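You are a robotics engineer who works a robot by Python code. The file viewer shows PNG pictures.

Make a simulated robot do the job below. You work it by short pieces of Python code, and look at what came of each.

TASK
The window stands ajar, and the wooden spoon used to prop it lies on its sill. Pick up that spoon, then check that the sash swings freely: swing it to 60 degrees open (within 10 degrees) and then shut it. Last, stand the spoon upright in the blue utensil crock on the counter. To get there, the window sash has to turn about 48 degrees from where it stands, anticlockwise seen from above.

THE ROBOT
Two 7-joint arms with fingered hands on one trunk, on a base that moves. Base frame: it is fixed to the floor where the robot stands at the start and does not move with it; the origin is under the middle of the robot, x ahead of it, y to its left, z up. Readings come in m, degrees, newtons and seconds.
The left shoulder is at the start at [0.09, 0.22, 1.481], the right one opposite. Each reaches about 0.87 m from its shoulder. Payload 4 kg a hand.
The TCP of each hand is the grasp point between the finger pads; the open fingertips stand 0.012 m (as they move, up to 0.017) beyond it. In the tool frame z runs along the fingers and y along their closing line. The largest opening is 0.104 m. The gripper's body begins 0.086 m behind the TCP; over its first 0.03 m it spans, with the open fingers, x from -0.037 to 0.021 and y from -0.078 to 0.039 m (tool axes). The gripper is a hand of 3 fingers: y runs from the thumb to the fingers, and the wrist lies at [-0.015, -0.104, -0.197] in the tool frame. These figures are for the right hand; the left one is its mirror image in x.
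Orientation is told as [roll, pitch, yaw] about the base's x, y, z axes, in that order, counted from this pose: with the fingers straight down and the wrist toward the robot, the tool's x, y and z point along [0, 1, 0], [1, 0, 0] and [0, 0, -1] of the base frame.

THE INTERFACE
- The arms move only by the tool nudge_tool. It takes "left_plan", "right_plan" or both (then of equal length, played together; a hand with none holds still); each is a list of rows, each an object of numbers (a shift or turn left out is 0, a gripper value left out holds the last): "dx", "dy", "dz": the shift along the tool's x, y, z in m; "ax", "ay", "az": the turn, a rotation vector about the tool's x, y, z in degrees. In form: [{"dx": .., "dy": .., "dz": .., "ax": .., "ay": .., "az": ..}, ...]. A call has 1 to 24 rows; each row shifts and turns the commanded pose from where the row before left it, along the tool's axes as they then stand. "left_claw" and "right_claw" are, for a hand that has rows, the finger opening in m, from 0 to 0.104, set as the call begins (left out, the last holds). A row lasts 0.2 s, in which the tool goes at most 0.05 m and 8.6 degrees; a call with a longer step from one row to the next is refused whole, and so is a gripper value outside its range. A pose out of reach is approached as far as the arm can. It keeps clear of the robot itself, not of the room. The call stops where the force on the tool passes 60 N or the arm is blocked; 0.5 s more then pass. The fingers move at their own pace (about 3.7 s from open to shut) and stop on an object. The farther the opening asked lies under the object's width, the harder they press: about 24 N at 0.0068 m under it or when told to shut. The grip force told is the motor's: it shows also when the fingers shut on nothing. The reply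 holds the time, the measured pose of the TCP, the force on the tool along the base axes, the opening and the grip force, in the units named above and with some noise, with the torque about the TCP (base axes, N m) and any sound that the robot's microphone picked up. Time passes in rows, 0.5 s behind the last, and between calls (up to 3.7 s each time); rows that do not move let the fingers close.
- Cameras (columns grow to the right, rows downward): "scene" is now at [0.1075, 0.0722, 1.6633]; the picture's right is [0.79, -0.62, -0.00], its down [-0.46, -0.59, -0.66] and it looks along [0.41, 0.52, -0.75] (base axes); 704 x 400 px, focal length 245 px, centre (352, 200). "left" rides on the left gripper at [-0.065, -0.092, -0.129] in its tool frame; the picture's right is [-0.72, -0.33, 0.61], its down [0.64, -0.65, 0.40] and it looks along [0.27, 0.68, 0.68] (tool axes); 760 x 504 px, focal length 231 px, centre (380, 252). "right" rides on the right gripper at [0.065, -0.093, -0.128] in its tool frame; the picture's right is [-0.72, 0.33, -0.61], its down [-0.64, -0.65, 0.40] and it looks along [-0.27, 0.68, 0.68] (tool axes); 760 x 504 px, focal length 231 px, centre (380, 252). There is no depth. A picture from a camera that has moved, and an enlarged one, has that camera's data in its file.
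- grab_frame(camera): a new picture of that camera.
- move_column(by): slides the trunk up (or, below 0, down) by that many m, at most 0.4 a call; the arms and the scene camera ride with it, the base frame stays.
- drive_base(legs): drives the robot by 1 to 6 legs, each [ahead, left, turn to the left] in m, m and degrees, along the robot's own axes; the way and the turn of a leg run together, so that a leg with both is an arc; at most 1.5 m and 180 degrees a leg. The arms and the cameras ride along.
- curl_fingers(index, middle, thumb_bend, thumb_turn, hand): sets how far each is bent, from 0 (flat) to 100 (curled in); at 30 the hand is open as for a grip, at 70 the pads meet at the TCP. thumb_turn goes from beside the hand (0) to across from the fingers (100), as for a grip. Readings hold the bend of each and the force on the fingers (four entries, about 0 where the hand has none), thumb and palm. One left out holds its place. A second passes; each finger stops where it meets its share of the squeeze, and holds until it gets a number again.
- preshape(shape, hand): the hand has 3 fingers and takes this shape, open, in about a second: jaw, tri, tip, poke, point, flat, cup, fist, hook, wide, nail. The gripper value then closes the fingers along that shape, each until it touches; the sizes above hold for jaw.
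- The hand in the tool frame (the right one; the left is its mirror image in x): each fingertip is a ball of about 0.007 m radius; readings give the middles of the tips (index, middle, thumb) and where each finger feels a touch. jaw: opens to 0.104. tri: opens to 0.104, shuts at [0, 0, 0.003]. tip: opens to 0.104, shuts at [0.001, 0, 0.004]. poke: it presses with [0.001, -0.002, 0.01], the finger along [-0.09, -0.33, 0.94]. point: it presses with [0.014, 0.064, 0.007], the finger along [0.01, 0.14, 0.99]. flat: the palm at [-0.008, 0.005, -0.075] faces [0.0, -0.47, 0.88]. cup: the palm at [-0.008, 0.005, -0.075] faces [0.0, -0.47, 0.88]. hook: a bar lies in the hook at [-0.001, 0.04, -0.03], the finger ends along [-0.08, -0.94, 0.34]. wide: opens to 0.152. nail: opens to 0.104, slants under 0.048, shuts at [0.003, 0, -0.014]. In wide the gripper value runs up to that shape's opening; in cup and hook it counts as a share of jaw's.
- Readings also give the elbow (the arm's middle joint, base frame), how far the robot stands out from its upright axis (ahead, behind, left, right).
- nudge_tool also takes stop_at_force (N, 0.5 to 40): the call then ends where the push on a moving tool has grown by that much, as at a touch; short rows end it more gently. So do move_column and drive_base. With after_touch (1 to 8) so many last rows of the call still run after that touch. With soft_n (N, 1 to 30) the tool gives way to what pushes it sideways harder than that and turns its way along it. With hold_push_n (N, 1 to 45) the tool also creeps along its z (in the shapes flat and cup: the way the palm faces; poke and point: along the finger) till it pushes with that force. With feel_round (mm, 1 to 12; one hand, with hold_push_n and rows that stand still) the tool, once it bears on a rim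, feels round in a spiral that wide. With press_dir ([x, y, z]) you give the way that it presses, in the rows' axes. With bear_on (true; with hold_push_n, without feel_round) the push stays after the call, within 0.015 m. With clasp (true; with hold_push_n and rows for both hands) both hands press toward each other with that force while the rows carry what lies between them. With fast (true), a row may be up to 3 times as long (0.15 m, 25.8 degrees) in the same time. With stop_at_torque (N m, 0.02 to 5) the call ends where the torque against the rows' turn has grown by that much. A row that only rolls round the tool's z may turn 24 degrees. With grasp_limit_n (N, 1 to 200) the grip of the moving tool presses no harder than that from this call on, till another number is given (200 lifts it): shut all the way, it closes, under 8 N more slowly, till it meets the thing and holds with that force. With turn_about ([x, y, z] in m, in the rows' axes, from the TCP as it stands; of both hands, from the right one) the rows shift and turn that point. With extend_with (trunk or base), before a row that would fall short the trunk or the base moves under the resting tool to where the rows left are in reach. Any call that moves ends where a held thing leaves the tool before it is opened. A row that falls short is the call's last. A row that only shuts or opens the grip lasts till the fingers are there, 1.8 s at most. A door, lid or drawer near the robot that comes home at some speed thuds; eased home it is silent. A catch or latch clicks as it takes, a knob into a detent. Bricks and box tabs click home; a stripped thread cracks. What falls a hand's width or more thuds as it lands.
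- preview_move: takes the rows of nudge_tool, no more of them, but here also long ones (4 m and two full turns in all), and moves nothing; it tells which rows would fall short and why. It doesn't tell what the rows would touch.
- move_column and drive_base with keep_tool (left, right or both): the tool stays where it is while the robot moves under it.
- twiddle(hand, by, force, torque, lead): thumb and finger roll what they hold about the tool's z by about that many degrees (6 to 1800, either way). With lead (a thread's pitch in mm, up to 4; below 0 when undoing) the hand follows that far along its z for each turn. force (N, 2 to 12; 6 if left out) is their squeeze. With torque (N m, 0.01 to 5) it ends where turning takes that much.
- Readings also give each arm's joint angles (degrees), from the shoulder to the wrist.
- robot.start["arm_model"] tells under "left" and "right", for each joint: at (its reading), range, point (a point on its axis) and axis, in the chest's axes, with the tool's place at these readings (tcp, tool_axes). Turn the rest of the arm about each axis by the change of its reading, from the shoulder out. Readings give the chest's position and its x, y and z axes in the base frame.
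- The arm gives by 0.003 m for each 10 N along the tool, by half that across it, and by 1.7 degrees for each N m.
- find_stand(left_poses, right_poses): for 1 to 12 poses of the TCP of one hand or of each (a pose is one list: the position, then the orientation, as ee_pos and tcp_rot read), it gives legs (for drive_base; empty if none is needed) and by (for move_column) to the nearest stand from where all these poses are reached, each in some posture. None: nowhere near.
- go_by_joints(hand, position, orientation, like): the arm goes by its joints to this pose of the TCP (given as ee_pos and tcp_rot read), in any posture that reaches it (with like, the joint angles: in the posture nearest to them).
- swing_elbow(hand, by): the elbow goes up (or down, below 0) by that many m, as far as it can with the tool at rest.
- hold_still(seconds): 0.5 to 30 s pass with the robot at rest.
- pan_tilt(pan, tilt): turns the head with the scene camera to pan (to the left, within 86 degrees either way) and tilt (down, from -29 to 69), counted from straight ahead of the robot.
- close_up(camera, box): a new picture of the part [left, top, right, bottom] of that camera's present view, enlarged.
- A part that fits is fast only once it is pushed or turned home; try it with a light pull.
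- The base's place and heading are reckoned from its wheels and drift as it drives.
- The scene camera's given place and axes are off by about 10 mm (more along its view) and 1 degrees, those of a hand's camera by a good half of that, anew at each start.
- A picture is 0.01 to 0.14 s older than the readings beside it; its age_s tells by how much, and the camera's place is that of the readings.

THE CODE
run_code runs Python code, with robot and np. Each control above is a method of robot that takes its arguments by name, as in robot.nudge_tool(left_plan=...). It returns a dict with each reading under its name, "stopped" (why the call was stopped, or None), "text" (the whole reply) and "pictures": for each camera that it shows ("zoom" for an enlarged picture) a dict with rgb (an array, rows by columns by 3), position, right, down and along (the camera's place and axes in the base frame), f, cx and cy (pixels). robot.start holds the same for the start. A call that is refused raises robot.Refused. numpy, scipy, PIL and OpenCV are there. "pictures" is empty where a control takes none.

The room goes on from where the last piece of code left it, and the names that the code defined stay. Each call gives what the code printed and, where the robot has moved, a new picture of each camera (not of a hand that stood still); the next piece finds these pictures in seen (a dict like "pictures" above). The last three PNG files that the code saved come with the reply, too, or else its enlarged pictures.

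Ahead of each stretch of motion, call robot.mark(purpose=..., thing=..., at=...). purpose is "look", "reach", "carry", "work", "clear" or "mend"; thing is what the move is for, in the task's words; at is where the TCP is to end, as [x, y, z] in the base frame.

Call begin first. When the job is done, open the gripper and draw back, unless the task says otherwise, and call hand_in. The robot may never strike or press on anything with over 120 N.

Request:
begin()

```text
The code runs in /workdir/runs/start0.
time_s: 0.0
left_ee_pos: [0.2983, 0.328, 1.6558]
left_tcp_rot: [-0.2, -0.1, 0.1]
left_ft_force: [-0.7, -1.1, -0.4]
left_moment: [0.02, 0.0, -0.01]
left_width: 0.1038
left_grasp_force: 0.1
left_shape: jaw
left_bend: [30.0, 30.0, 30.0, 97.0]
left_finger forces: [0.0, 0.1, 0.0, 0.0, 0.1, 0.0]
left_fingertips: [[-0.0067, 0.0578, 0.0034], [0.0113, 0.0598, 0.0042], [-0.0003, -0.0591, 0.003]]
left_joint angles: [76.8, 109.8, -6.0, 112.7, -60.8, 112.1, -137.8]
left_elbow: [0.0863, 0.5156, 1.6039]
right_ee_pos: [0.443, 0.0079, 1.6252]
right_tcp_rot: [0.1, 0.1, -0.2]
right_ft_force: [-0.7, 0.6, -1.1]
right_moment: [0.03, -0.01, 0.03]
right_width: 0.1037
right_grasp_force: 0.1
right_shape: jaw
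right_bend: [30.0, 30.0, 30.0, 97.0]
right_finger forces: [0.0, 0.1, 0.0, 0.0, 0.1, 0.0]
right_fingertips: [[0.0063, 0.0582, 0.0026], [-0.0113, 0.0587, 0.004], [-0.0001, -0.0593, 0.0014]]
right_joint angles: [123.1, 49.3, -59.7, 99.7, 95.7, -105.2, 79.1]
right_elbow: [0.3198, -0.3076, 1.6994]
trunk travel left (down, up): [-0.881, 0.059]
robot x, y, heading: [-0.0033, 0.0035, 0.1]
stands out: [0.519, 0.305, 0.592, 0.371]
chest position: [0.0016, 0.0021, 1.4665]
chest axes: [[1.0, 0.0, -0.0017], [0.0, 1.0, -0.0014], [0.0017, 0.0014, 1.0]]
head pan, tilt: [51.9, 48.2]
at 0 s; pictures: scene, right, left
```

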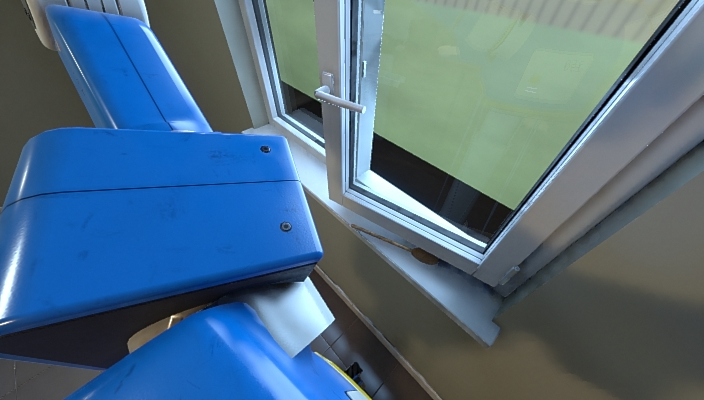

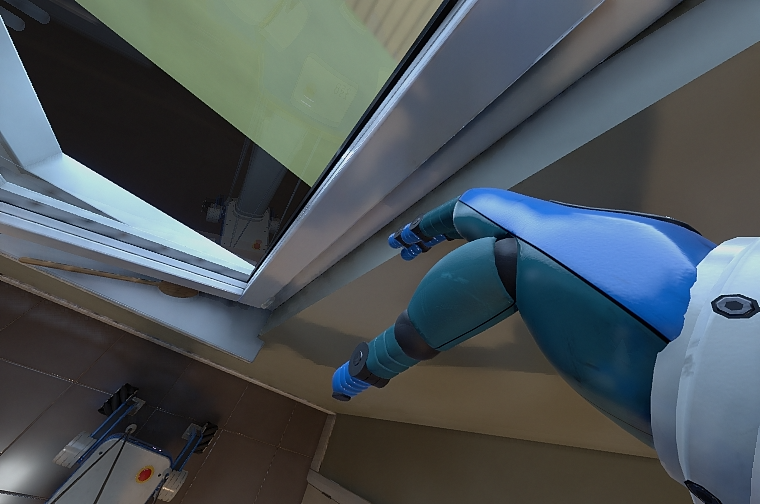

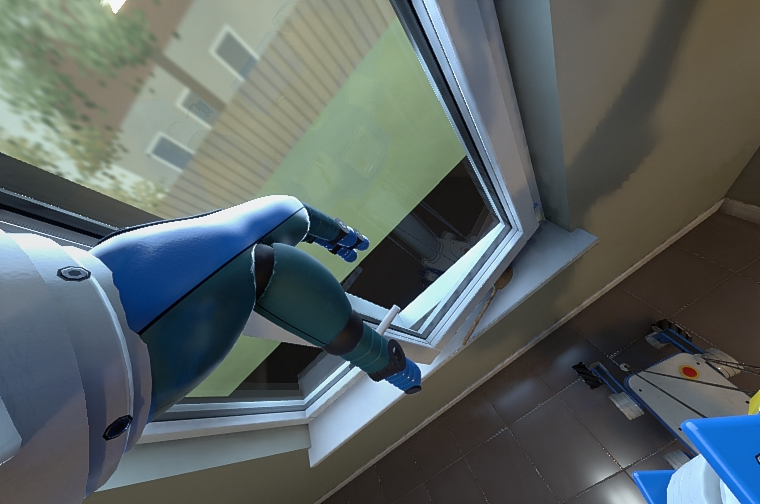

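```python
import json
s=robot.start
print(s.keys())
for k,v in s['pictures'].items():
    print(k,{a:(b if a!='rgb' else b.shape) for a,b in v.items()})
print(json.dumps(s['arm_model'],default=str))
print(s['text'])
```

```text
dict_keys(['stopped', 'text', 'time_s', 'left_ee_pos', 'left_tcp_rot', 'left_ft_force', 'left_moment', 'left_width', 'left_grasp_force', 'left_shape', 'left_bend', 'left_finger forces', 'left_fingertips', 'left_joint angles', 'left_elbow', 'right_ee_pos', 'right_tcp_rot', 'right_ft_force', 'right_moment', 'right_width', 'right_grasp_force', 'right_shape', 'right_bend', 'right_finger forces', 'right_fingertips', 'right_joint angles', 'right_elbow', 'trunk travel left (down, up)', 'robot x, y, heading', 'stands out', 'chest position', 'chest axes', 'head pan, tilt', 'pictures', 'arm_model'])
scene {'position': array([0.1075, 0.0722, 1.6633]), 'right': array([ 7.874e-01, -6.164e-01, -5.000e-04]), 'down': array([-0.4607, -0.588 , -0.6649]), 'along': array([ 0.4096,  0.5237, -0.747 ]), 'f': 245.4, 'cx': 352.0, 'cy': 200.0, 'age_s': 0.031, 'rgb': (400, 704, 3)}
right {'position': array([0.3518, 0.0729, 1.7554]), 'right': array([ 0.326 , -0.7193,  0.6134]), 'down': array([-0.6532, -0.6405, -0.4039]), 'along': array([ 0.6835, -0.269 , -0.6786]), 'f': 231.1, 'cx': 380.0, 'cy': 252.0, 'age_s': 0.028, 'rgb': (504, 760, 3)}
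left {'position': array([0.2067, 0.2662, 1.7838]), 'right': array([-0.3241, -0.7228, -0.6104]), 'down': array([-0.6538,  0.6375, -0.4077]), 'along': array([ 0.6838,  0.267 , -0.6791]), 'f': 231.1, 'cx': 380.0, 'cy': 252.0, 'age_s': 0.047, 'rgb': (504, 760, 3)}
{"left": {"at": [76.85, 109.83, -6.03, 112.65, -60.84, 112.14, -137.8], "range": [[-66.0, 170.0], [-23.0, 147.0], [-147.0, 147.0], [2.0, 144.0], [-164.0, 164.0], [-115.0, 115.0], [-172.0, 172.0]], "point": [[0.0675, 0.1529, 0.0012], [0.0876, 0.2181, 0.0166], [0.0833, 0.3094, 0.046], [0.0829, 0.5141, 0.1418], [0.1181, 0.4737, 0.2341], [0.1876, 0.3386, 0.3899], [0.2208, 0.3386, 0.3461]], "axis": [[0.0005, -0.9549, -0.2969], [0.226, -0.2891, 0.9303], [0.0454, -0.9508, -0.3065], [0.944, 0.1413, -0.2983], [-0.3192, 0.6207, -0.7161], [0.5333, 0.7423, 0.4057], [-0.6053, -0.0002, 0.796]], "slides": [false, false, false, false, false, false, false], "tcp": [0.2929, 0.3235, 0.1931], "tool_axes": [[-0.0019, 1.0, -0.0012], [1.0, 0.0019, 0.0044], [0.0044, -0.0012, -1.0]]}, "right": {"at": [123.09, 49.31, -59.67, 99.66, 95.74, -105.21, 79.13], "range": [[-66.0, 170.0], [-23.0, 147.0], [-147.0, 147.0], [2.0, 144.0], [-164.0, 164.0], [-115.0, 115.0], [-172.0, 172.0]], "point": [[0.0675, -0.1571, 0.0008], [0.0848, -0.2177, 0.0313], [0.1528, -0.2534, 0.0888], [0.3148, -0.3099, 0.236], [0.335, -0.2195, 0.2889], [0.3323, -0.0135, 0.359], [0.3655, -0.0134, 0.3151]], "axis": [[-0.0005, -0.9558, 0.2941], [0.5473, -0.2464, -0.7999], [0.7085, -0.3723, 0.5995], [-0.6973, -0.2392, 0.6757], [-0.0123, 0.9466, 0.3223], [0.7828, -0.1914, 0.5921], [0.6036, 0.0022, -0.7973]], "slides": [false, false, false, false, false, false, false], "tcp": [0.4372, 0.0022, 0.162], "tool_axes": [[0.001, 1.0, 0.0035], [1.0, -0.001, 0.0022], [0.0022, 0.0035, -1.0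]]}}
time_s: 0.0
left_ee_pos: [0.2983, 0.328, 1.6558]
left_tcp_rot: [-0.2, -0.1, 0.1]
left_ft_force: [-0.7, -1.1, -0.4]
left_moment: [0.02, 0.0, -0.01]
left_width: 0.1038
left_grasp_force: 0.1
left_shape: jaw
left_bend: [30.0, 30.0, 30.0, 97.0]
left_finger forces: [0.0, 0.1, 0.0, 0.0, 0.1, 0.0]
left_fingertips: [[-0.0067, 0.0578, 0.0034], [0.0113, 0.0598, 0.0042], [-0.0003, -0.0591, 0.003]]
left_joint angles: [76.8, 109.8, -6.0, 112.7, -60.8, 112.1, -137.8]
left_elbow: [0.0863, 0.5156, 1.6039]
right_ee_pos: [0.443, 0.0079, 1.6252]
right_tcp_rot: [0.1, 0.1, -0.2]
right_ft_force: [-0.7, 0.6, -1.1]
right_moment: [0.03, -0.01, 0.03]
right_width: 0.1037
right_grasp_force: 0.1
right_shape: jaw
right_bend: [30.0, 30.0, 30.0, 97.0]
right_finger forces: [0.0, 0.1, 0.0, 0.0, 0.1, 0.0]
right_fingertips: [[0.0063, 0.0582, 0.0026], [-0.0113, 0.0587, 0.004], [-0.0001, -0.0593, 0.0014]]
right_joint angles: [123.1, 49.3, -59.7, 99.7, 95.7, -105.2, 79.1]
right_elbow: [0.3198, -0.3076, 1.6994]
trunk travel left (down, up): [-0.881, 0.059]
robot x, y, heading: [-0.0033, 0.0035, 0.1]
stands out: [0.519, 0.305, 0.592, 0.371]
chest position: [0.0016, 0.0021, 1.4665]
chest axes: [[1.0, 0.0, -0.0017], [0.0, 1.0, -0.0014], [0.0017, 0.0014, 1.0]]
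head pan, tilt: [51.9, 48.2]
at 0 s; pictures: none, as the robot has not moved
```

```python
from PIL import Image, ImageDraw
import cv2
from scipy.spatial.transform import Rotation as Rot
P={}
for k,v in s['pictures'].items(): P['s0_'+k]=v
def zoom(cam,box,name):
    r=robot.close_up(camera=cam,box=box)
    p=r['pictures']['zoom']; P[name]=p
    Image.fromarray(p['rgb']).save(name+'.png')
    print(name,p['rgb'].shape,{a:p[a] for a in('f','cx','cy')})
    return p
def ray(p,u,v):
    if isinstance(p,str): p=P[p]
    d=np.array(p['along'])+np.array(p['right'])*(u-p['cx'])/p['f']+np.array(p['down'])*(v-p['cy'])/p['f']
    return np.array(p['position']),d/np.linalg.norm(d)
def tri(*obs):
    A=np.zeros((3,3));b=np.zeros(3);R=[]
    for o in obs:
        c,d=ray(*o);M=np.eye(3)-np.outer(d,d);A+=M;b+=M@c;R.append((c,M))
    x=np.linalg.solve(A,b)
    return x.round(4),[round(float(np.linalg.norm(M@(x-c))),4) for c,M in R]
def onz(p,u,v,z):
    c,d=ray(p,u,v);return (c+d*(z-c[2])/d[2]).round(4)
def proj(p,x):
    if isinstance(p,str): p=P[p]
    d=np.array(x)-p['position'];z=d@p['along']
    return np.array([p['cx']+p['f']*(d@p['right'])/z,p['cy']+p['f']*(d@p['down'])/z])
zoom('scene',[300,160,540,360],'z1')
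zoom('left',[380,200,620,380],'z2')
zoom('right',[0,200,300,400],'z3')
```

```text
z1 (400, 704, 3) {'f': 490.9, 'cx': 216.0, 'cy': 80.0}
z2 (504, 760, 3) {'f': 647.0, 'cx': 44.0, 'cy': 145.6}
z3 (504, 760, 3) {'f': 582.3, 'cx': 957.6, 'cy': 131.0}
at 0 s; pictures: z1.png, z2.png, z3.png
```

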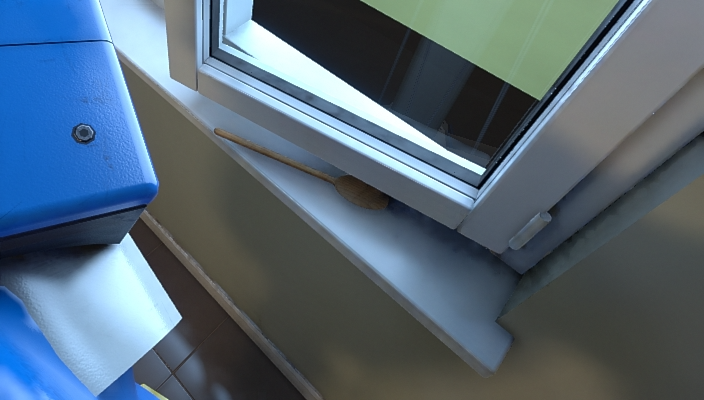

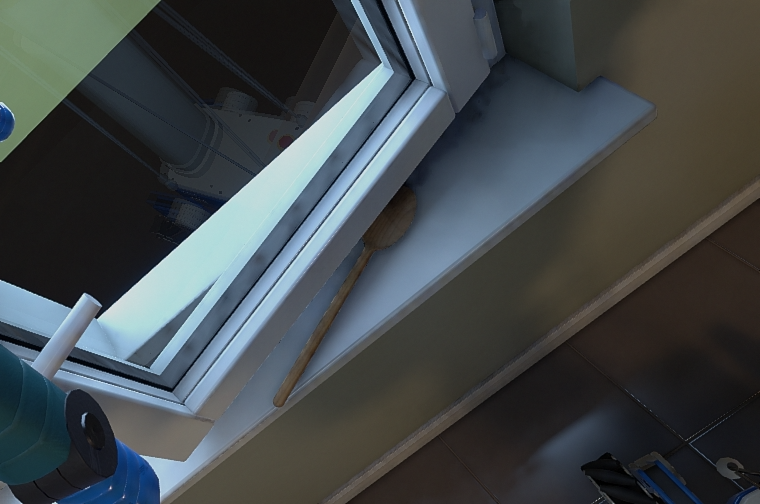

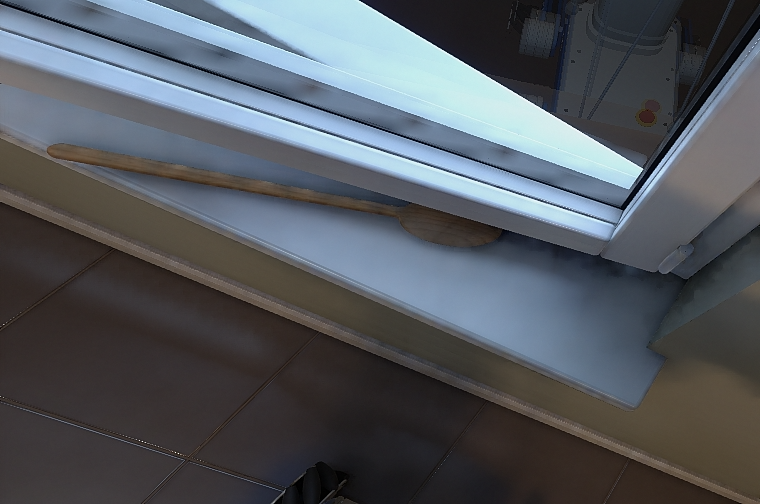

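```python
print('spoon end',tri(('z1',216,131),('z2',277,404),('z3',49,151)))
print('neck',tri(('z1',335,181),('z2',369,247),('z3',399,212)))
print('sill corner',tri(('z1',491,372),('z2',655,105),('z3',636,403)))
print('sill wall corner',tri(('z1',513,338),('z2',602,77),('z3',667,359)))
print('hinge low',tri(('z1',514,247),('z2',492,62),('z3',664,270)))
print('glass corner',tri(('z1',480,187),('z2',417,79),('z3',621,208)))
print('sash bottom free corner',tri(('z1',170,77),('z2',186,461)))
print('sash joint bottom hinge',tri(('z1',457,230),('z2',456,114),('z3',600,256)))
zoom('scene',[290,40,410,130],'z4')
zoom('left',[330,280,450,380],'z5')
zoom('scene',[220,0,420,230],'z6')
```

```text
spoon end (array([0.4287, 0.4698, 0.964 ]), [0.0103, 0.014, 0.0042])
neck (array([0.5237, 0.273 , 0.9556]), [0.0103, 0.0129, 0.0027])
sill corner (array([ 0.4886, -0.0442,  0.9275]), [0.0103, 0.0106, 0.0007])
sill wall corner (array([ 0.5446, -0.0399,  0.9322]), [0.0091, 0.009, 0.0036])
hinge low (array([0.6039, 0.0344, 1.0075]), [0.0049, 0.0048, 0.0028])
glass corner (array([0.6156, 0.1125, 1.0544]), [0.0073, 0.0076, 0.0005])
sash bottom free corner (array([0.4267, 0.6002, 0.9879]), [0.0119, 0.0119])
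sash joint bottom hinge (array([0.5871, 0.098 , 0.9801]), [0.0081, 0.0097, 0.0026])
z4 (400, 704, 3) {'f': 1090.8, 'cx': 360.9, 'cy': 711.1}
z5 (504, 760, 3) {'f': 1164.5, 'cx': 329.6, 'cy': -141.1}
z6 (400, 704, 3) {'f': 426.8, 'cx': 407.7, 'cy': 347.8}
at 0 s; pictures: z4.png, z5.png, z6.png
```

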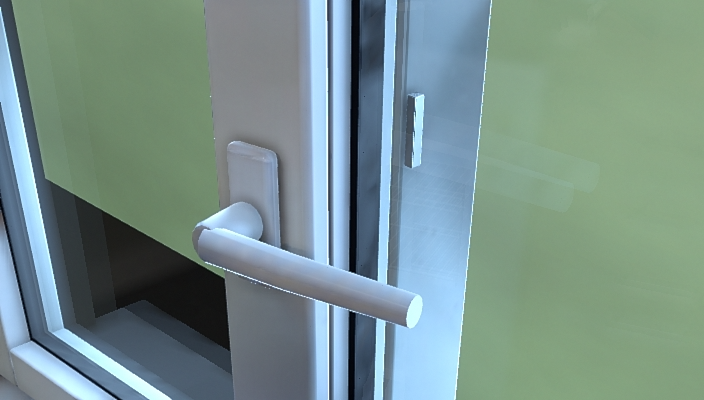

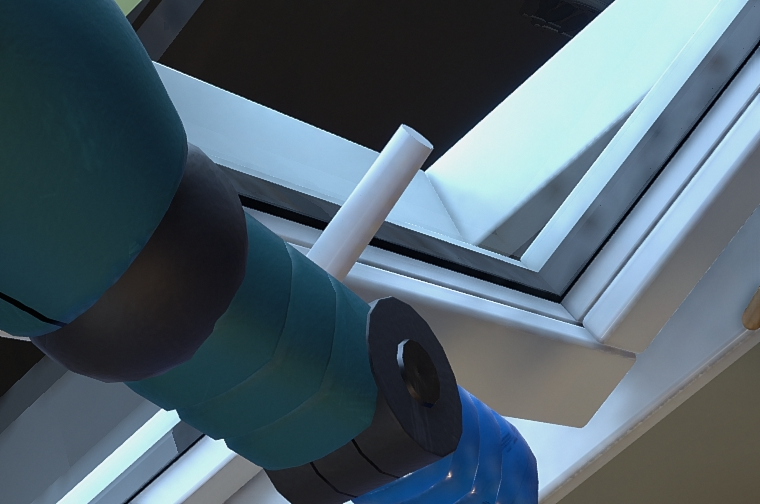

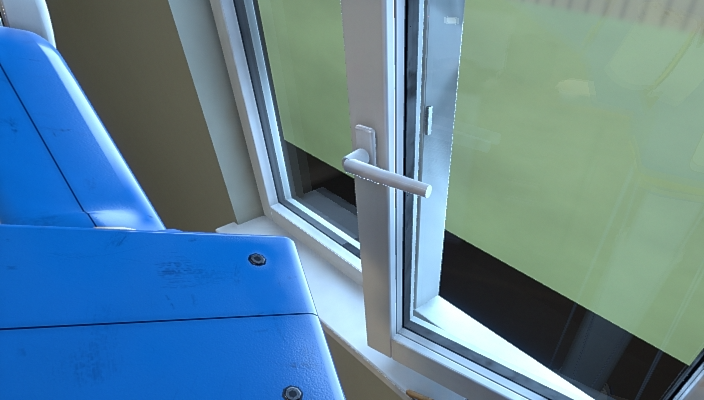

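```python
print('handle tip',tri(('z4',413,311),('z5',417,138)))
print('room corner floor',onz('s0_right',333,418,0.0), onz('s0_right',312,470,0),onz('s0_right',0,283,0.0),onz('s0_left',722,210,0),onz('s0_left',330,503,0))
def grab(cam,name):
    r=robot.grab_frame(camera=cam)
    p=r['pictures'][cam]; P[name]=p
    Image.fromarray(p['rgb']).save(name+'.png')
    return p
robot.mark(purpose="look",thing="blue utensil crock",at=list(s['right_ee_pos']))
r=robot.pan_tilt(pan=-75,tilt=35)
print(r['text'])
for k,v in r['pictures'].items(): P['p1_'+k]=v
```

```text
handle tip (array([0.4328, 0.4377, 1.4037]), [0.0064, 0.0064])
room corner floor [ 0.5894 -0.8627  0.    ] [ 0.3113 -0.8635  0.    ] [0.4121 0.9074 0.    ] [ 0.5887 -0.8201 -0.    ] [0.2857 2.2769 0.    ]
time_s: 2.5
left_ee_pos: [0.2984, 0.328, 1.656]
left_tcp_rot: [-0.3, 0.0, 0.1]
left_ft_force: [-0.4, -0.2, 0.3]
left_moment: [-0.01, 0.01, -0.01]
left_width: 0.1038
left_grasp_force: 0.0
left_shape: jaw
left_bend: [30.0, 30.0, 30.0, 97.0]
left_finger forces: [0.1, 0.1, 0.0, 0.0, 0.0, 0.0]
left_fingertips: [[-0.0067, 0.0578, 0.0034], [0.0113, 0.0598, 0.0042], [-0.0003, -0.0591, 0.003]]
left_joint angles: [76.8, 109.8, -6.0, 112.6, -60.8, 112.2, -137.8]
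left_elbow: [0.0863, 0.5156, 1.6039]
right_ee_pos: [0.4435, 0.008, 1.6249]
right_tcp_rot: [0.1, 0.1, -0.2]
right_ft_force: [0.3, 0.6, 0.6]
right_moment: [-0.01, -0.01, 0.01]
right_width: 0.1037
right_grasp_force: 0.1
right_shape: jaw
right_bend: [30.0, 30.0, 30.0, 97.0]
right_finger forces: [0.0, 0.0, 0.0, 0.0, 0.1, 0.0]
right_fingertips: [[0.0063, 0.0582, 0.0026], [-0.0113, 0.0587, 0.004], [-0.0001, -0.0593, 0.0014]]
right_joint angles: [123.1, 49.2, -59.7, 99.5, 95.7, -105.2, 79.1]
right_elbow: [0.3198, -0.3076, 1.6994]
trunk travel left (down, up): [-0.881, 0.059]
robot x, y, heading: [-0.0033, 0.0035, 0.1]
stands out: [0.519, 0.305, 0.592, 0.371]
chest position: [0.0016, 0.002, 1.4665]
chest axes: [[1.0, 0.0, -0.0017], [0.0, 1.0, -0.0013], [0.0017, 0.0013, 1.0]]
head pan, tilt: [-75.0, 35.0]
at 2 s; pictures: scene
```

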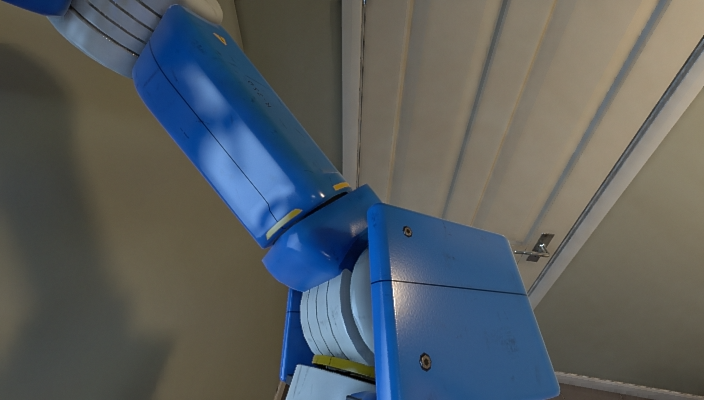

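```python
from scipy.optimize import least_squares
AM=s['arm_model']
R0=np.array([[0,1,0],[1,0,0],[0,0,-1.]]).T
def rpy2R(rpy): return Rot.from_euler('xyz',rpy,degrees=True).as_matrix()@R0
def R2rpy(R): return Rot.from_matrix(R@R0.T).as_euler('xyz',degrees=True)
def Rz(a): 
    a=np.radians(a);return np.array([[np.cos(a),-np.sin(a),0],[np.sin(a),np.cos(a),0],[0,0,1]])
def rod(ax,a):
    K=np.array([[0,-ax[2],ax[1]],[ax[2],0,-ax[0]],[-ax[1],ax[0],0]]);return np.eye(3)+np.sin(a)*K+(1-np.cos(a))*K@K
MD={}
for h in('left','right'):
    m=AM[h];ax=np.array(m['axis']);ax/=np.linalg.norm(ax,axis=1)[:,None]
    U,_,Vt=np.linalg.svd(np.array(m['tool_axes']).T)
    MD[h]=dict(at=np.array(m['at']),rng=np.array(m['range']),pt=np.array(m['point']),ax=ax,tcp=np.array(m['tcp']),R=U@Vt)
def fk(h,q):
    m=MD[h];R=np.eye(3);t=np.zeros(3);pts=[];axs=[]
    for i in range(7):
        pts.append(R@m['pt'][i]+t);axs.append(R@m['ax'][i])
        Ri=rod(m['ax'][i],np.radians(q[i]-m['at'][i]));ti=m['pt'][i]-Ri@m['pt'][i]
        t=R@ti+t;R=R@Ri
    return R@m['tcp']+t,R@m['R'],np.array(pts),np.array(axs)
def ik(h,p,R,q0,it=60,center=0.0,marg=3):
    m=MD[h];q=np.array(q0,float);lo=m['rng'][:,0]+marg;hi=m['rng'][:,1]-marg;mid=(lo+hi)/2;half=(hi-lo)/2
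    for k in range(it):
        x,Rq,pts,axs=fk(h,q)
        e=np.r_[p-x,0.3*Rot.from_matrix(R@Rq.T).as_rotvec()]
        J=np.r_[np.cross(axs,x-pts).T,0.3*axs.T]
        if np.linalg.norm(e)<2e-4 and (center==0 or k>it*0.6): break
        Ji=J.T@np.linalg.inv(J@J.T+1e-4*np.eye(6))
        dq=Ji@e
        if center and k<it*0.6:
            dq+=(np.eye(7)-Ji@J)@(-center*((q-mid)/half)**5)
        n=np.abs(dq).max()
        if n>0.3:dq*=0.3/n
        q=np.clip(q+np.degrees(dq),lo,hi)
    x,Rq,pts,axs=fk(h,q)
    return q,np.linalg.norm(np.r_[p-x,0.3*Rot.from_matrix(R@Rq.T).as_rotvec()])
for h in('left','right'):
    x,R,pts,axs=fk(h,[0,0,0,0,0,0,0]);print(h,x.round(3),R.round(2),pts.round(3),axs.round(2),sep='\n')
for e in (2,30,60,90,120,144):
    x,R,pts,axs=fk('left',[0,0,0,e,0,0,0]);print(e,np.linalg.norm(pts[5]-pts[1]).round(3))
zoom('left',[240,170,460,420],'z7')
zoom('scene',[0,0,704,400],'z8')
```

```text
left
[ 0.034  0.209 -0.859]
[[-0.   0.8 -0.6]
 [ 1.   0.   0. ]
 [ 0.  -0.6 -0.8]]
[[ 0.068  0.153  0.001]
 [ 0.068  0.223  0.001]
 [ 0.068  0.223 -0.095]
 [ 0.098  0.223 -0.319]
 [ 0.068  0.223 -0.421]
 [ 0.069  0.224 -0.639]
 [ 0.069  0.224 -0.694]]
[[ 0.   -0.95 -0.3 ]
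 [ 1.    0.    0.  ]
 [-0.   -0.    1.  ]
 [ 0.   -1.   -0.  ]
 [-0.   -0.    1.  ]
 [ 0.   -1.   -0.  ]
 [-0.   -0.    1.  ]]
right
[ 0.034 -0.211 -0.86 ]
[[ 0.   0.8 -0.6]
 [ 1.   0.   0. ]
 [ 0.  -0.6 -0.8]]
[[ 0.068 -0.157  0.001]
 [ 0.067 -0.227  0.001]
 [ 0.068 -0.227 -0.095]
 [ 0.098 -0.227 -0.319]
 [ 0.068 -0.227 -0.422]
 [ 0.069 -0.226 -0.639]
 [ 0.069 -0.226 -0.694]]
[[-0.   -0.96  0.29]
 [-1.    0.   -0.  ]
 [ 0.    0.   -1.  ]
 [-0.   -1.   -0.  ]
 [ 0.    0.   -1.  ]
 [ 0.   -1.   -0.  ]
 [ 0.    0.   -1.  ]]
2 0.641
30 0.634
60 0.584
90 0.495
120 0.372
144 0.255
z7 (504, 760, 3) {'f': 465.8, 'cx': 440.5, 'cy': 165.3}
z8 (400, 704, 3) {'f': 245.4, 'cx': 352.0, 'cy': 200.0}
at 2 s; pictures: z7.png, z8.png
```

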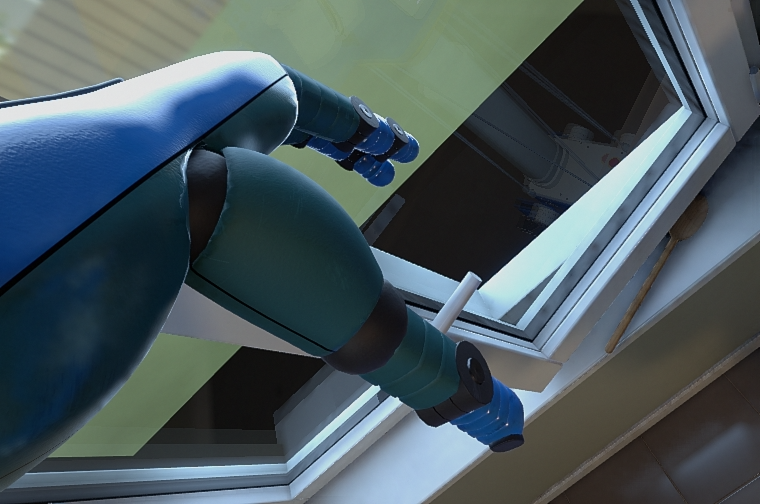

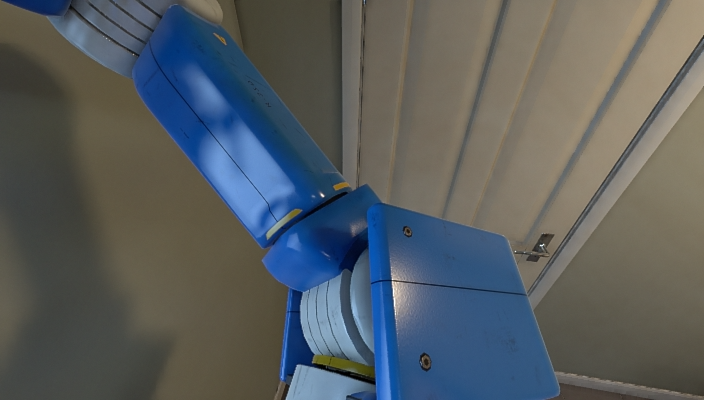

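```python
for uv in [(330,503),(500,503),(630,480),(680,425)]: print(uv,onz('s0_left',*uv,0))
robot.mark(purpose="look",thing="blue utensil crock",at=list(s['left_ee_pos']))
r=robot.pan_tilt(pan=86,tilt=30)
for k,v in r['pictures'].items(): P['p2_'+k]=v
print(P['p2_scene']['position'])
```

```text
(330, 503) [0.2857 2.2769 0.    ]
(500, 503) [-0.0345  0.9903  0.    ]
(630, 480) [-0.1127  0.383   0.    ]
(680, 425) [-0.0206  0.0714  0.    ]
Traceback (most recent call last):
  File "code6", line 6, in <module>
    print(P['p2_scene']['position'])
          ~^^^^^^^^^^^^
KeyError: 'p2_scene'
at 5 s; pictures: scene
```

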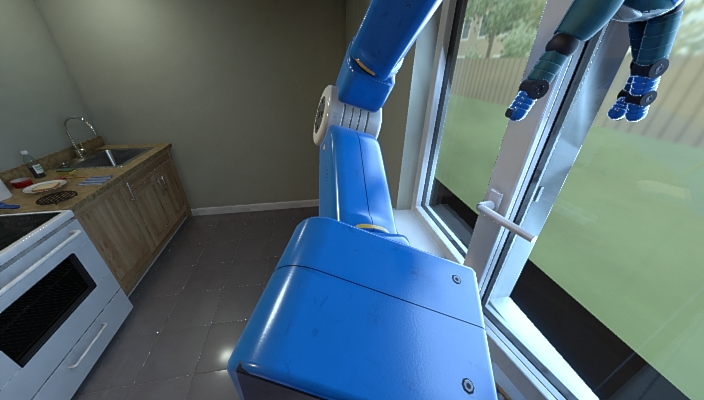

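```python
P['p2_scene']=seen['scene']
print(P['p2_scene']['position'])
for uv in [(191,215),(318,206),(128,300),(133,310),(73,398)]: print(uv,onz('p2_scene',*uv,0))
for uv in [(171,144),(72,211),(0,205)]: print(uv,onz('p2_scene',*uv,0.9))
zoom('scene',[0,110,180,230],'z9')
zoom('scene',[450,170,570,260],'z10')
zoom('scene',[480,0,704,130],'z11')
```

```text
[0.0604 0.1057 1.6942]
(191, 215) [-1.7587  2.8012  0.    ]
(318, 206) [-0.188   2.8972  0.    ]
(128, 300) [-1.6552  1.5483  0.    ]
(133, 310) [-1.5512  1.4492  0.    ]
(73, 398) [-1.4985  0.8733  0.    ]
(171, 144) [-1.6817  2.8091  0.9   ]
(72, 211) [-1.5283  1.4686  0.9   ]
(0, 205) [-2.043   1.5774  0.9   ]
z9 (400, 704, 3) {'f': 818.1, 'cx': 1173.3, 'cy': 300.0}
z10 (400, 704, 3) {'f': 1090.8, 'cx': -350.2, 'cy': 133.3}
z11 (400, 704, 3) {'f': 755.2, 'cx': -379.1, 'cy': 615.4}
at 5 s; pictures: z9.png, z10.png, z11.png
```

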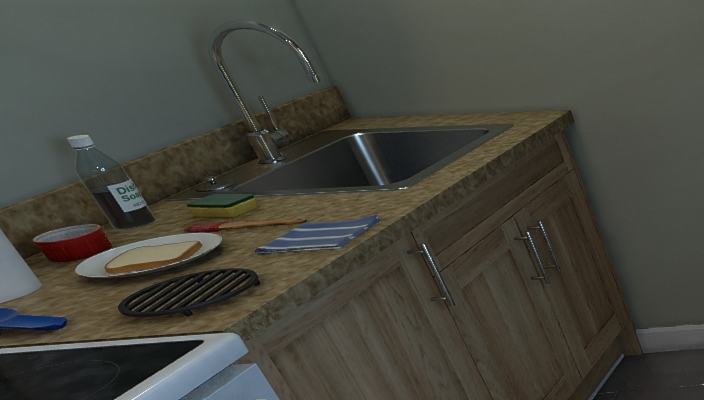

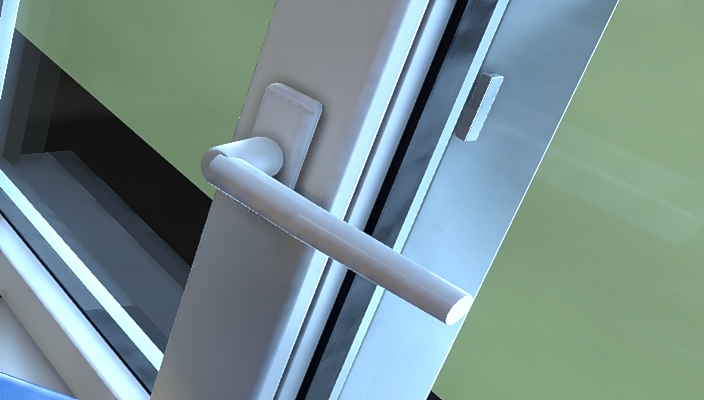

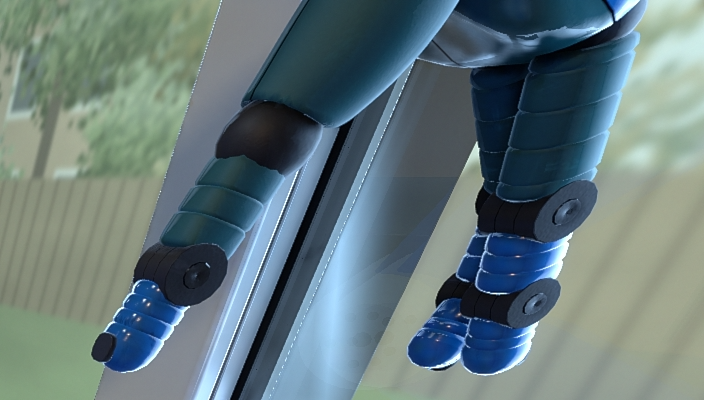

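```python
Rl=rpy2R(r['left_tcp_rot'])
for t in r['left_fingertips']: print(proj('z11',np.array(r['left_ee_pos'])+Rl@np.array(t)).round(0), proj('z7',np.array(r['left_ee_pos'])+Rl@np.array(t)).round(0))
print('handle tip',tri(('z4',413,311),('z5',417,138),('z10',459,309)))
H=np.array([0.604,0.034,0]);W0=5.6
def sashpt(th,sv,nv,z): return H+Rz(W0+th)@np.array([nv,sv,z])
def tochest(p,R,st):
    x,y,hd,z=st;Rb=Rz(hd);return Rb.T@(np.array(p)-[x,y,z]),Rb.T@R
def margin(h,q): 
    g=MD[h]['rng'];return min((q-g[:,0]).min(),(g[:,1]-q).min())
def swing_eval(st,pitch=-55,verbose=False):
    q=np.array([50,50,-40,80,0,0,0.]);worst=999
    for th in (12,0,12,24,36,48,62):
        p,R=tochest(sashpt(th,0.49,-0.043,1.40),rpy2R([0,pitch,W0+th]),st)
        q,e=ik('right',p,R,q,it=40,center=0.3)
        m=margin('right',q)-1000*e;worst=min(worst,m)
        if verbose: print(th,q.round(0),round(e,4),fk('right',q)[2][[3,5]].round(2).tolist())
    return worst
def spoon_eval(st,verbose=False):
    p,R=tochest([0.475,0.37,0.95],rpy2R([0,-20,26]),st)
    q,e=ik('left',p,R,[20,30,-20,70,0,0,0],it=60,center=0.3)
    if verbose: print('spoon',q.round(0),round(e,4),fk('left',q)[2][[3,5]].round(2).tolist())
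    return margin('left',q)-1000*e
res=[]
for x in(-0.2,-0.26,-0.32):
  for y in(0.25,0.35,0.45):
    for hd in(-20,-5,10):
      for z in(1.2,1.33):
        st=(x,y,hd,z);b=spoon_eval(st)
        if b<5: continue
        a=swing_eval(st);res.append((min(a,b),a,b,st))
res.sort(reverse=True)
for x in res[:10]:print(np.round(x[:3]),x[3])
swing_eval(res[0][3],verbose=True);spoon_eval(res[0][3],True)
```

```text
[556. 337.] [422. 145.]
[496. 330.] [394. 169.]
[169. 338.] [532. 425.]
handle tip (array([0.4337, 0.4414, 1.3989]), [0.0044, 0.0089, 0.0051])
[20. 20. 20.] (-0.26, 0.45, -5, 1.2)
[20. 20. 20.] (-0.2, 0.45, -20, 1.2)
[18. 18. 24.] (-0.26, 0.45, -20, 1.33)
[16. 16. 26.] (-0.26, 0.35, -5, 1.2)
[14. 14. 23.] (-0.26, 0.45, -20, 1.2)
[11. 11. 19.] (-0.2, 0.45, -5, 1.2)
[10. 10. 19.] (-0.26, 0.35, 10, 1.2)
[ 9.  9. 10.] (-0.26, 0.45, -5, 1.33)
[ 9.  9. 27.] (-0.26, 0.25, 10, 1.2)
[ 7.  7. 23.] (-0.2, 0.35, -5, 1.2)
12 [ 85.  24. -33.  92.  17. -66.  47.] 0.0 [[0.41, -0.24, 0.02], [0.47, -0.0, 0.23]]
0 [ 98.  14. -43.  59.   8. -57.  57.] 0.0 [[0.4, -0.16, 0.08], [0.55, 0.08, 0.23]]
12 [ 89.  30. -40.  92.  21. -64.  54.] 0.0 [[0.41, -0.26, 0.05], [0.47, -0.0, 0.23]]
24 [ 82.  46. -34. 113.  38. -60.  52.] 0.0 [[0.38, -0.36, 0.04], [0.41, -0.1, 0.23]]
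36 [ 71.  64. -21. 124.  64. -46.  41.] 0.0 [[0.31, -0.45, 0.03], [0.37, -0.21, 0.23]]
48 [ 50.  67.   6. 122. 101. -49.   9.] 0.0 [[0.26, -0.49, -0.03], [0.35, -0.32, 0.23]]
62 [ 47.  52.  29. 108. 119. -80.  -9.] 0.0 [[0.29, -0.46, -0.08], [0.36, -0.45, 0.23]]
spoon [ 62.  -3. -35.  52. -19. -86.  75.] 0.0 [[0.36, 0.13, -0.13], [0.59, -0.09, -0.1]]
at 5 s; pictures: none, as the robot has not moved
```

```python
for st in[(-0.25,0.45,-17,1.30),(-0.25,0.42,-12,1.27),(-0.25,0.45,-12,1.25)]:
    print(st,swing_eval(st,verbose=True),spoon_eval(st,True))
zoom('left',[320,215,395,270],'z12')
zoom('left',[360,340,440,400],'z13')
zoom('right',[300,200,480,410],'z14')
```

```text
12 [ 80.  12. -42.  91.   7. -57.  54.] 0.0 [[0.4, -0.18, -0.03], [0.45, 0.09, 0.13]]
0 [ 99.   2. -56.  54.   4. -50.  73.] 0.0 [[0.38, -0.1, 0.05], [0.51, 0.19, 0.13]]
12 [ 89.  20. -55.  91.  11. -55.  69.] 0.0 [[0.41, -0.21, 0.03], [0.45, 0.09, 0.13]]
24 [ 80.  37. -49. 114.  22. -49.  64.] 0.0 [[0.4, -0.31, 0.01], [0.41, -0.01, 0.13]]
36 [ 73.  58. -44. 126.  43. -30.  55.] 0.0 [[0.34, -0.42, 0.02], [0.4, -0.13, 0.13]]
48 [ 97.  90. -80. 129.  42.  13.  70.] 0.0 [[0.21, -0.5, 0.13], [0.4, -0.24, 0.13]]
62 [ 89. 100. -79. 115.  21.  51.  89.] 0.0 [[0.16, -0.52, 0.12], [0.44, -0.37, 0.13]]
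spoon [ 41.   1. -21.  63. -37. -81.  73.] 0.0 [[0.3, 0.19, -0.22], [0.59, 0.03, -0.2]]
(-0.25, 0.45, -17, 1.3) 15.49500011436639 23.738986767629193
12 [ 82.  13. -40.  90.   8. -62.  53.] 0.0 [[0.41, -0.19, -0.01], [0.45, 0.08, 0.16]]
0 [100.   3. -53.  53.   5. -53.  70.] 0.0 [[0.38, -0.1, 0.06], [0.52, 0.17, 0.16]]
12 [ 90.  21. -52.  91.  13. -60.  67.] 0.0 [[0.41, -0.21, 0.04], [0.45, 0.08, 0.16]]
24 [ 83.  37. -46. 114.  25. -55.  63.] 0.0 [[0.4, -0.31, 0.03], [0.4, -0.02, 0.16]]
36 [ 73.  57. -37. 128.  45. -40.  54.] 0.0 [[0.34, -0.42, 0.02], [0.38, -0.13, 0.16]]
48 [ 55.  76. -21. 130. 101. -23.   8.] 0.0 [[0.25, -0.5, 0.01], [0.37, -0.24, 0.16]]
62 [ 40.  44.  19. 117. 117. -72. -15.] 0.0 [[0.29, -0.43, -0.14], [0.4, -0.37, 0.16]]
spoon [ 44.   1. -24.  66. -32. -83.  70.] 0.0 [[0.31, 0.19, -0.21], [0.58, 0.01, -0.17]]
(-0.25, 0.42, -12, 1.27) 14.207737039029901 24.20500369970019
12 [ 83.  17. -38.  92.  12. -62.  50.] 0.0 [[0.41, -0.21, -0.0], [0.46, 0.05, 0.18]]
0 [ 99.   7. -49.  58.   6. -54.  65.] 0.0 [[0.39, -0.13, 0.06], [0.53, 0.14, 0.18]]
12 [ 89.  24. -48.  92.  16. -59.  62.] 0.0 [[0.41, -0.23, 0.04], [0.46, 0.05, 0.18]]
24 [ 81.  41. -42. 114.  31. -54.  58.] 0.0 [[0.39, -0.33, 0.03], [0.41, -0.05, 0.18]]
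36 [ 72.  61. -32. 126.  55. -38.  47.] 0.0 [[0.33, -0.44, 0.03], [0.38, -0.16, 0.18]]
48 [ 49.  67.  -7. 126. 103. -37.   3.] 0.0 [[0.26, -0.49, -0.03], [0.38, -0.27, 0.18]]
62 [ 44.  44.  23. 112. 119. -78. -15.] 0.0 [[0.3, -0.43, -0.12], [0.41, -0.4, 0.18]]
spoon [ 49.  -0. -26.  62. -31. -86.  72.] 0.0 [[0.33, 0.17, -0.19], [0.59, -0.02, -0.15]]
(-0.25, 0.45, -12, 1.25) 17.885674832073967 22.52467850178868
z12 (504, 760, 3) {'f': 2117.3, 'cx': 586.2, 'cy': 339.1}
z13 (504, 760, 3) {'f': 1940.9, 'cx': 212.0, 'cy': -739.2}
z14 (504, 760, 3) {'f': 554.5, 'cx': 356.0, 'cy': 124.8}
at 5 s; pictures: z12.png, z13.png, z14.png
```

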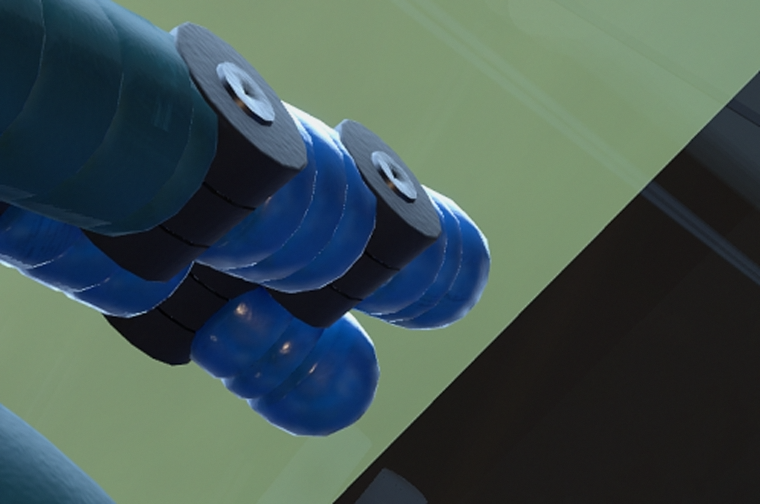

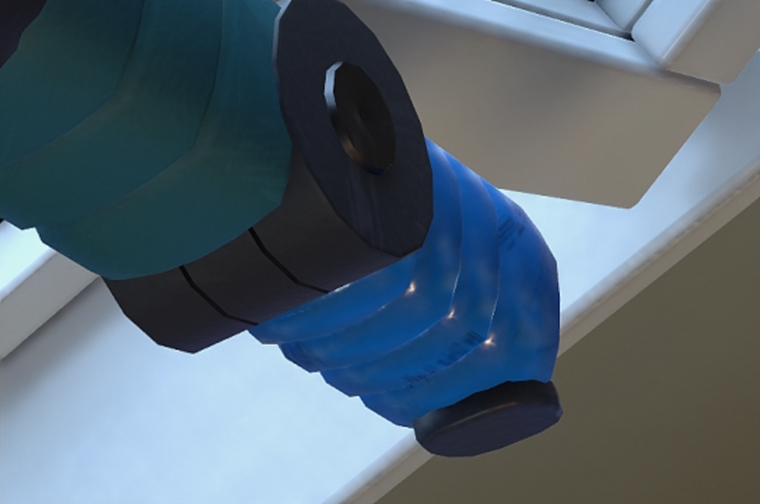

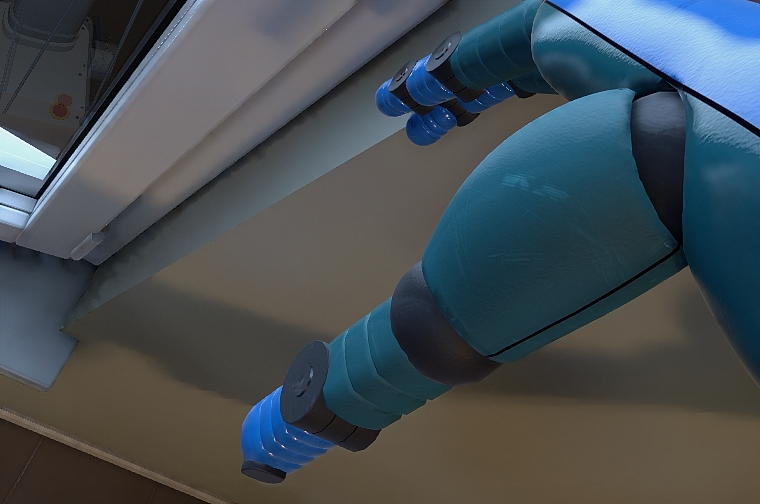

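```python
LAST={'r':r}
def show(r,hands=('left','right')):
    LAST['r']=r
    print('t',r['time_s'],'stopped',r['stopped'],'base',r['robot x, y, heading'],'chest',r['chest position'])
    for h in hands:
        print(h,*[f"{k}={np.array(r[h+'_'+k]).tolist()}" for k in('ee_pos','tcp_rot','ft_force','moment','width','grasp_force','finger forces','joint angles','elbow')])
    known=('time_s','left_','right_','trunk','robot x','stands','chest','head')
    for l in r['text'].split('\n'):
        if not l.startswith(known) or 'touch' in l: print('  >',l)
def leg_to(x,y,hd):
    bx,by,bh=LAST['r']['robot x, y, heading'];a=(hd-bh+180)%360-180
    d=Rz(-bh-a/2)@np.array([x-bx,y-by,0]);d/=np.sinc(a/360)
    return [float(d[0]),float(d[1]),float(a)]
tgt=np.array([-0.25,0.45,-0.19])+Rz(-13)@np.array(r['left_ee_pos'])
robot.mark(purpose="reach",thing="wooden spoon",at=[0.475,0.37,0.95])
show(robot.drive_base(legs=[leg_to(-0.25,0.45,-13)]),())
show(robot.move_column(by=-0.19),())
show(robot.pan_tilt(pan=8,tilt=28))
```

```text
t 9.1 stopped None base [-0.2527, 0.4625, -13.0] chest [-0.2499, 0.4687, 1.466]
t 12.1 stopped None base [-0.2527, 0.4622, -13.0] chest [-0.2516, 0.4669, 1.2752]
t 14.0 stopped None base [-0.2528, 0.4622, -13.0] chest [-0.2514, 0.4666, 1.2752]
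left ee_pos=[0.1111, 0.7192, 1.4662] tcp_rot=[-0.3, 0.0, -12.6] ft_force=[-0.6, 0.1, 0.2] moment=[0.01, 0.02, -0.02] width=0.1038 grasp_force=0.1 finger forces=[0.1, 0.0, 0.0, 0.0, 0.1, 0.0] joint angles=[77.9, 109.8, -7.2, 112.5, -60.9, 112.2, -138.0] elbow=[-0.0547, 0.9482, 1.4149]
right ee_pos=[0.1805, 0.3752, 1.4352] tcp_rot=[0.1, 0.1, -12.9] ft_force=[-0.3, -0.3, -0.1] moment=[0.02, -0.03, 0.01] width=0.1037 grasp_force=0.0 finger forces=[0.1, 0.0, 0.0, 0.1, 0.0, 0.0] joint angles=[123.2, 49.2, -59.9, 99.4, 95.8, -105.1, 79.1] elbow=[-0.0134, 0.0966, 1.5106]
at 14 s; pictures: scene, right, left
```

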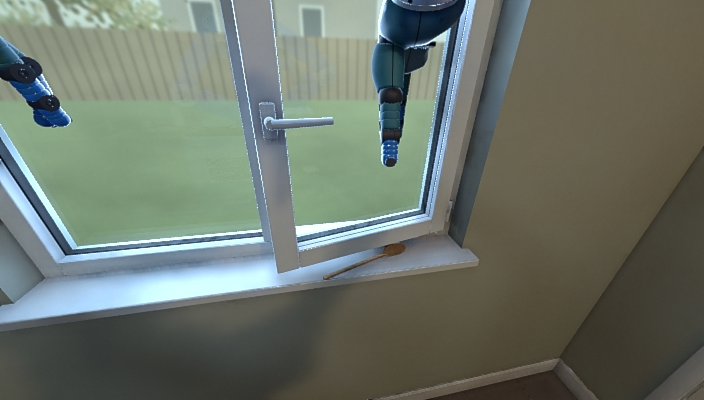

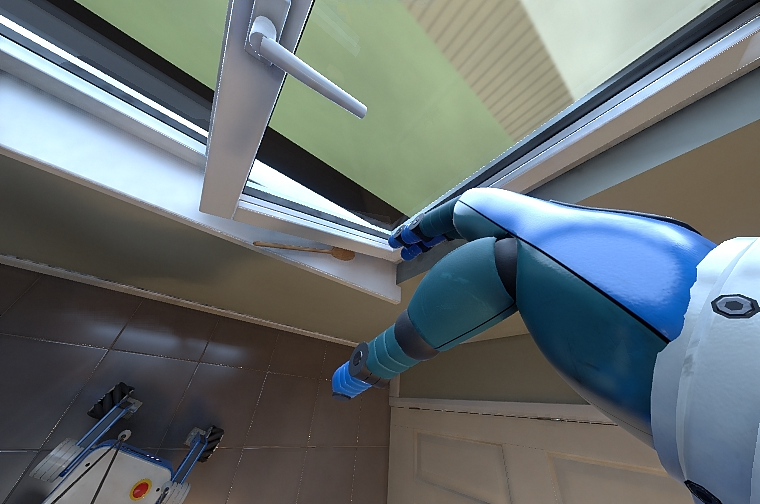

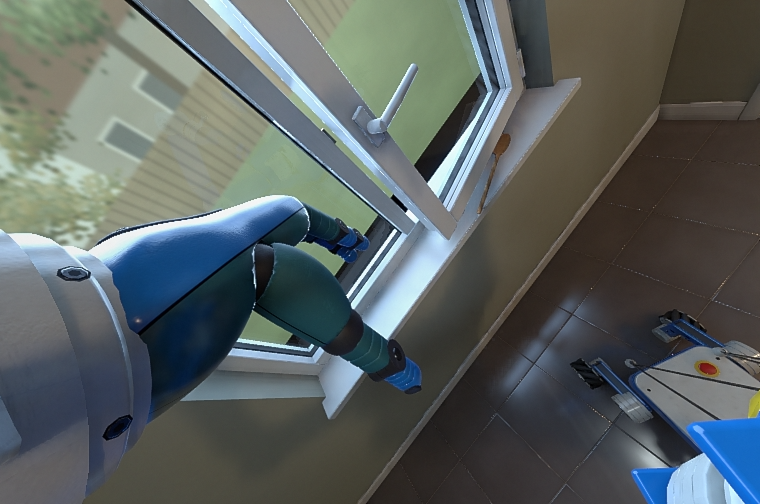

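```python
for k,v in seen.items(): P['s1_'+k]=v
R1=LAST['r']
zoom('scene',[260,185,490,305],'a1')
zoom('right',[190,175,410,315],'a2')
zoom('left',[380,40,620,250],'a3')
```

```text
a1 (400, 704, 3) {'f': 751.2, 'cx': 281.6, 'cy': 62.3}
a2 (504, 760, 3) {'f': 798.2, 'cx': 656.4, 'cy': 276.2}
a3 (504, 760, 3) {'f': 554.5, 'cx': 92.0, 'cy': 508.8}
at 14 s; pictures: a1.png, a2.png, a3.png
```

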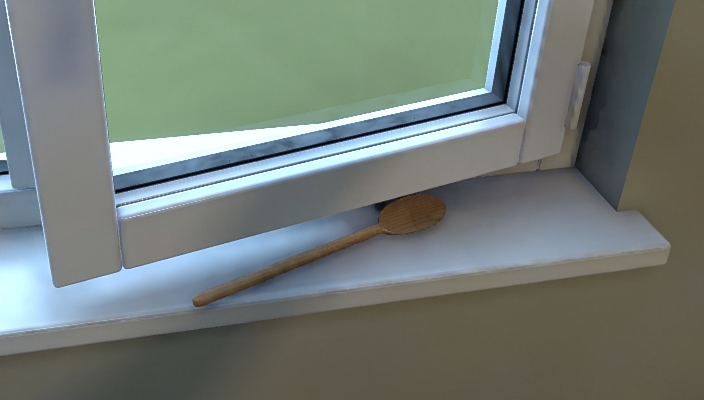

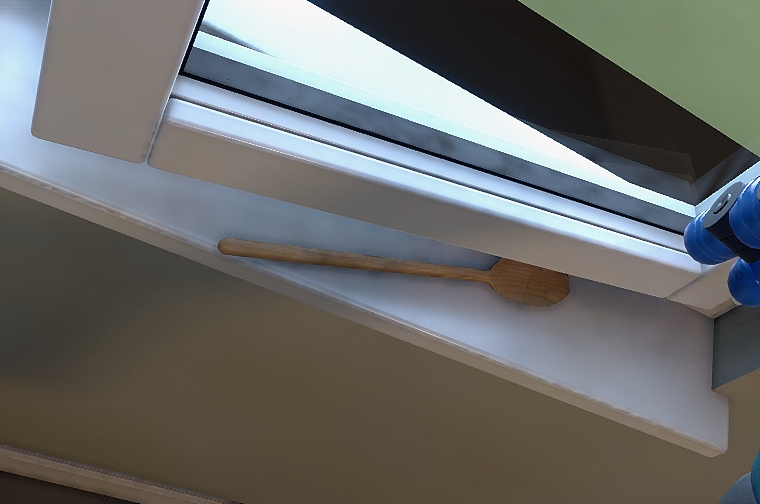

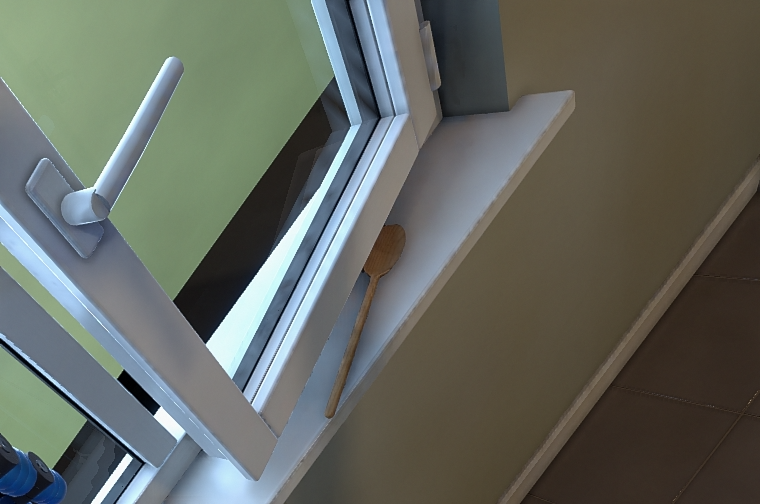

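```python
zoom('scene',[245,85,415,175],'b1')
zoom('right',[220,0,400,130],'b2')
zoom('left',[305,50,455,160],'b3')
```

```text
b1 (400, 704, 3) {'f': 1016.4, 'cx': 443.1, 'cy': 489.9}
b2 (504, 760, 3) {'f': 895.8, 'cx': 651.4, 'cy': 977.0}
b3 (504, 760, 3) {'f': 1058.7, 'cx': 380.0, 'cy': 925.5}
at 14 s; pictures: b1.png, b2.png, b3.png
```

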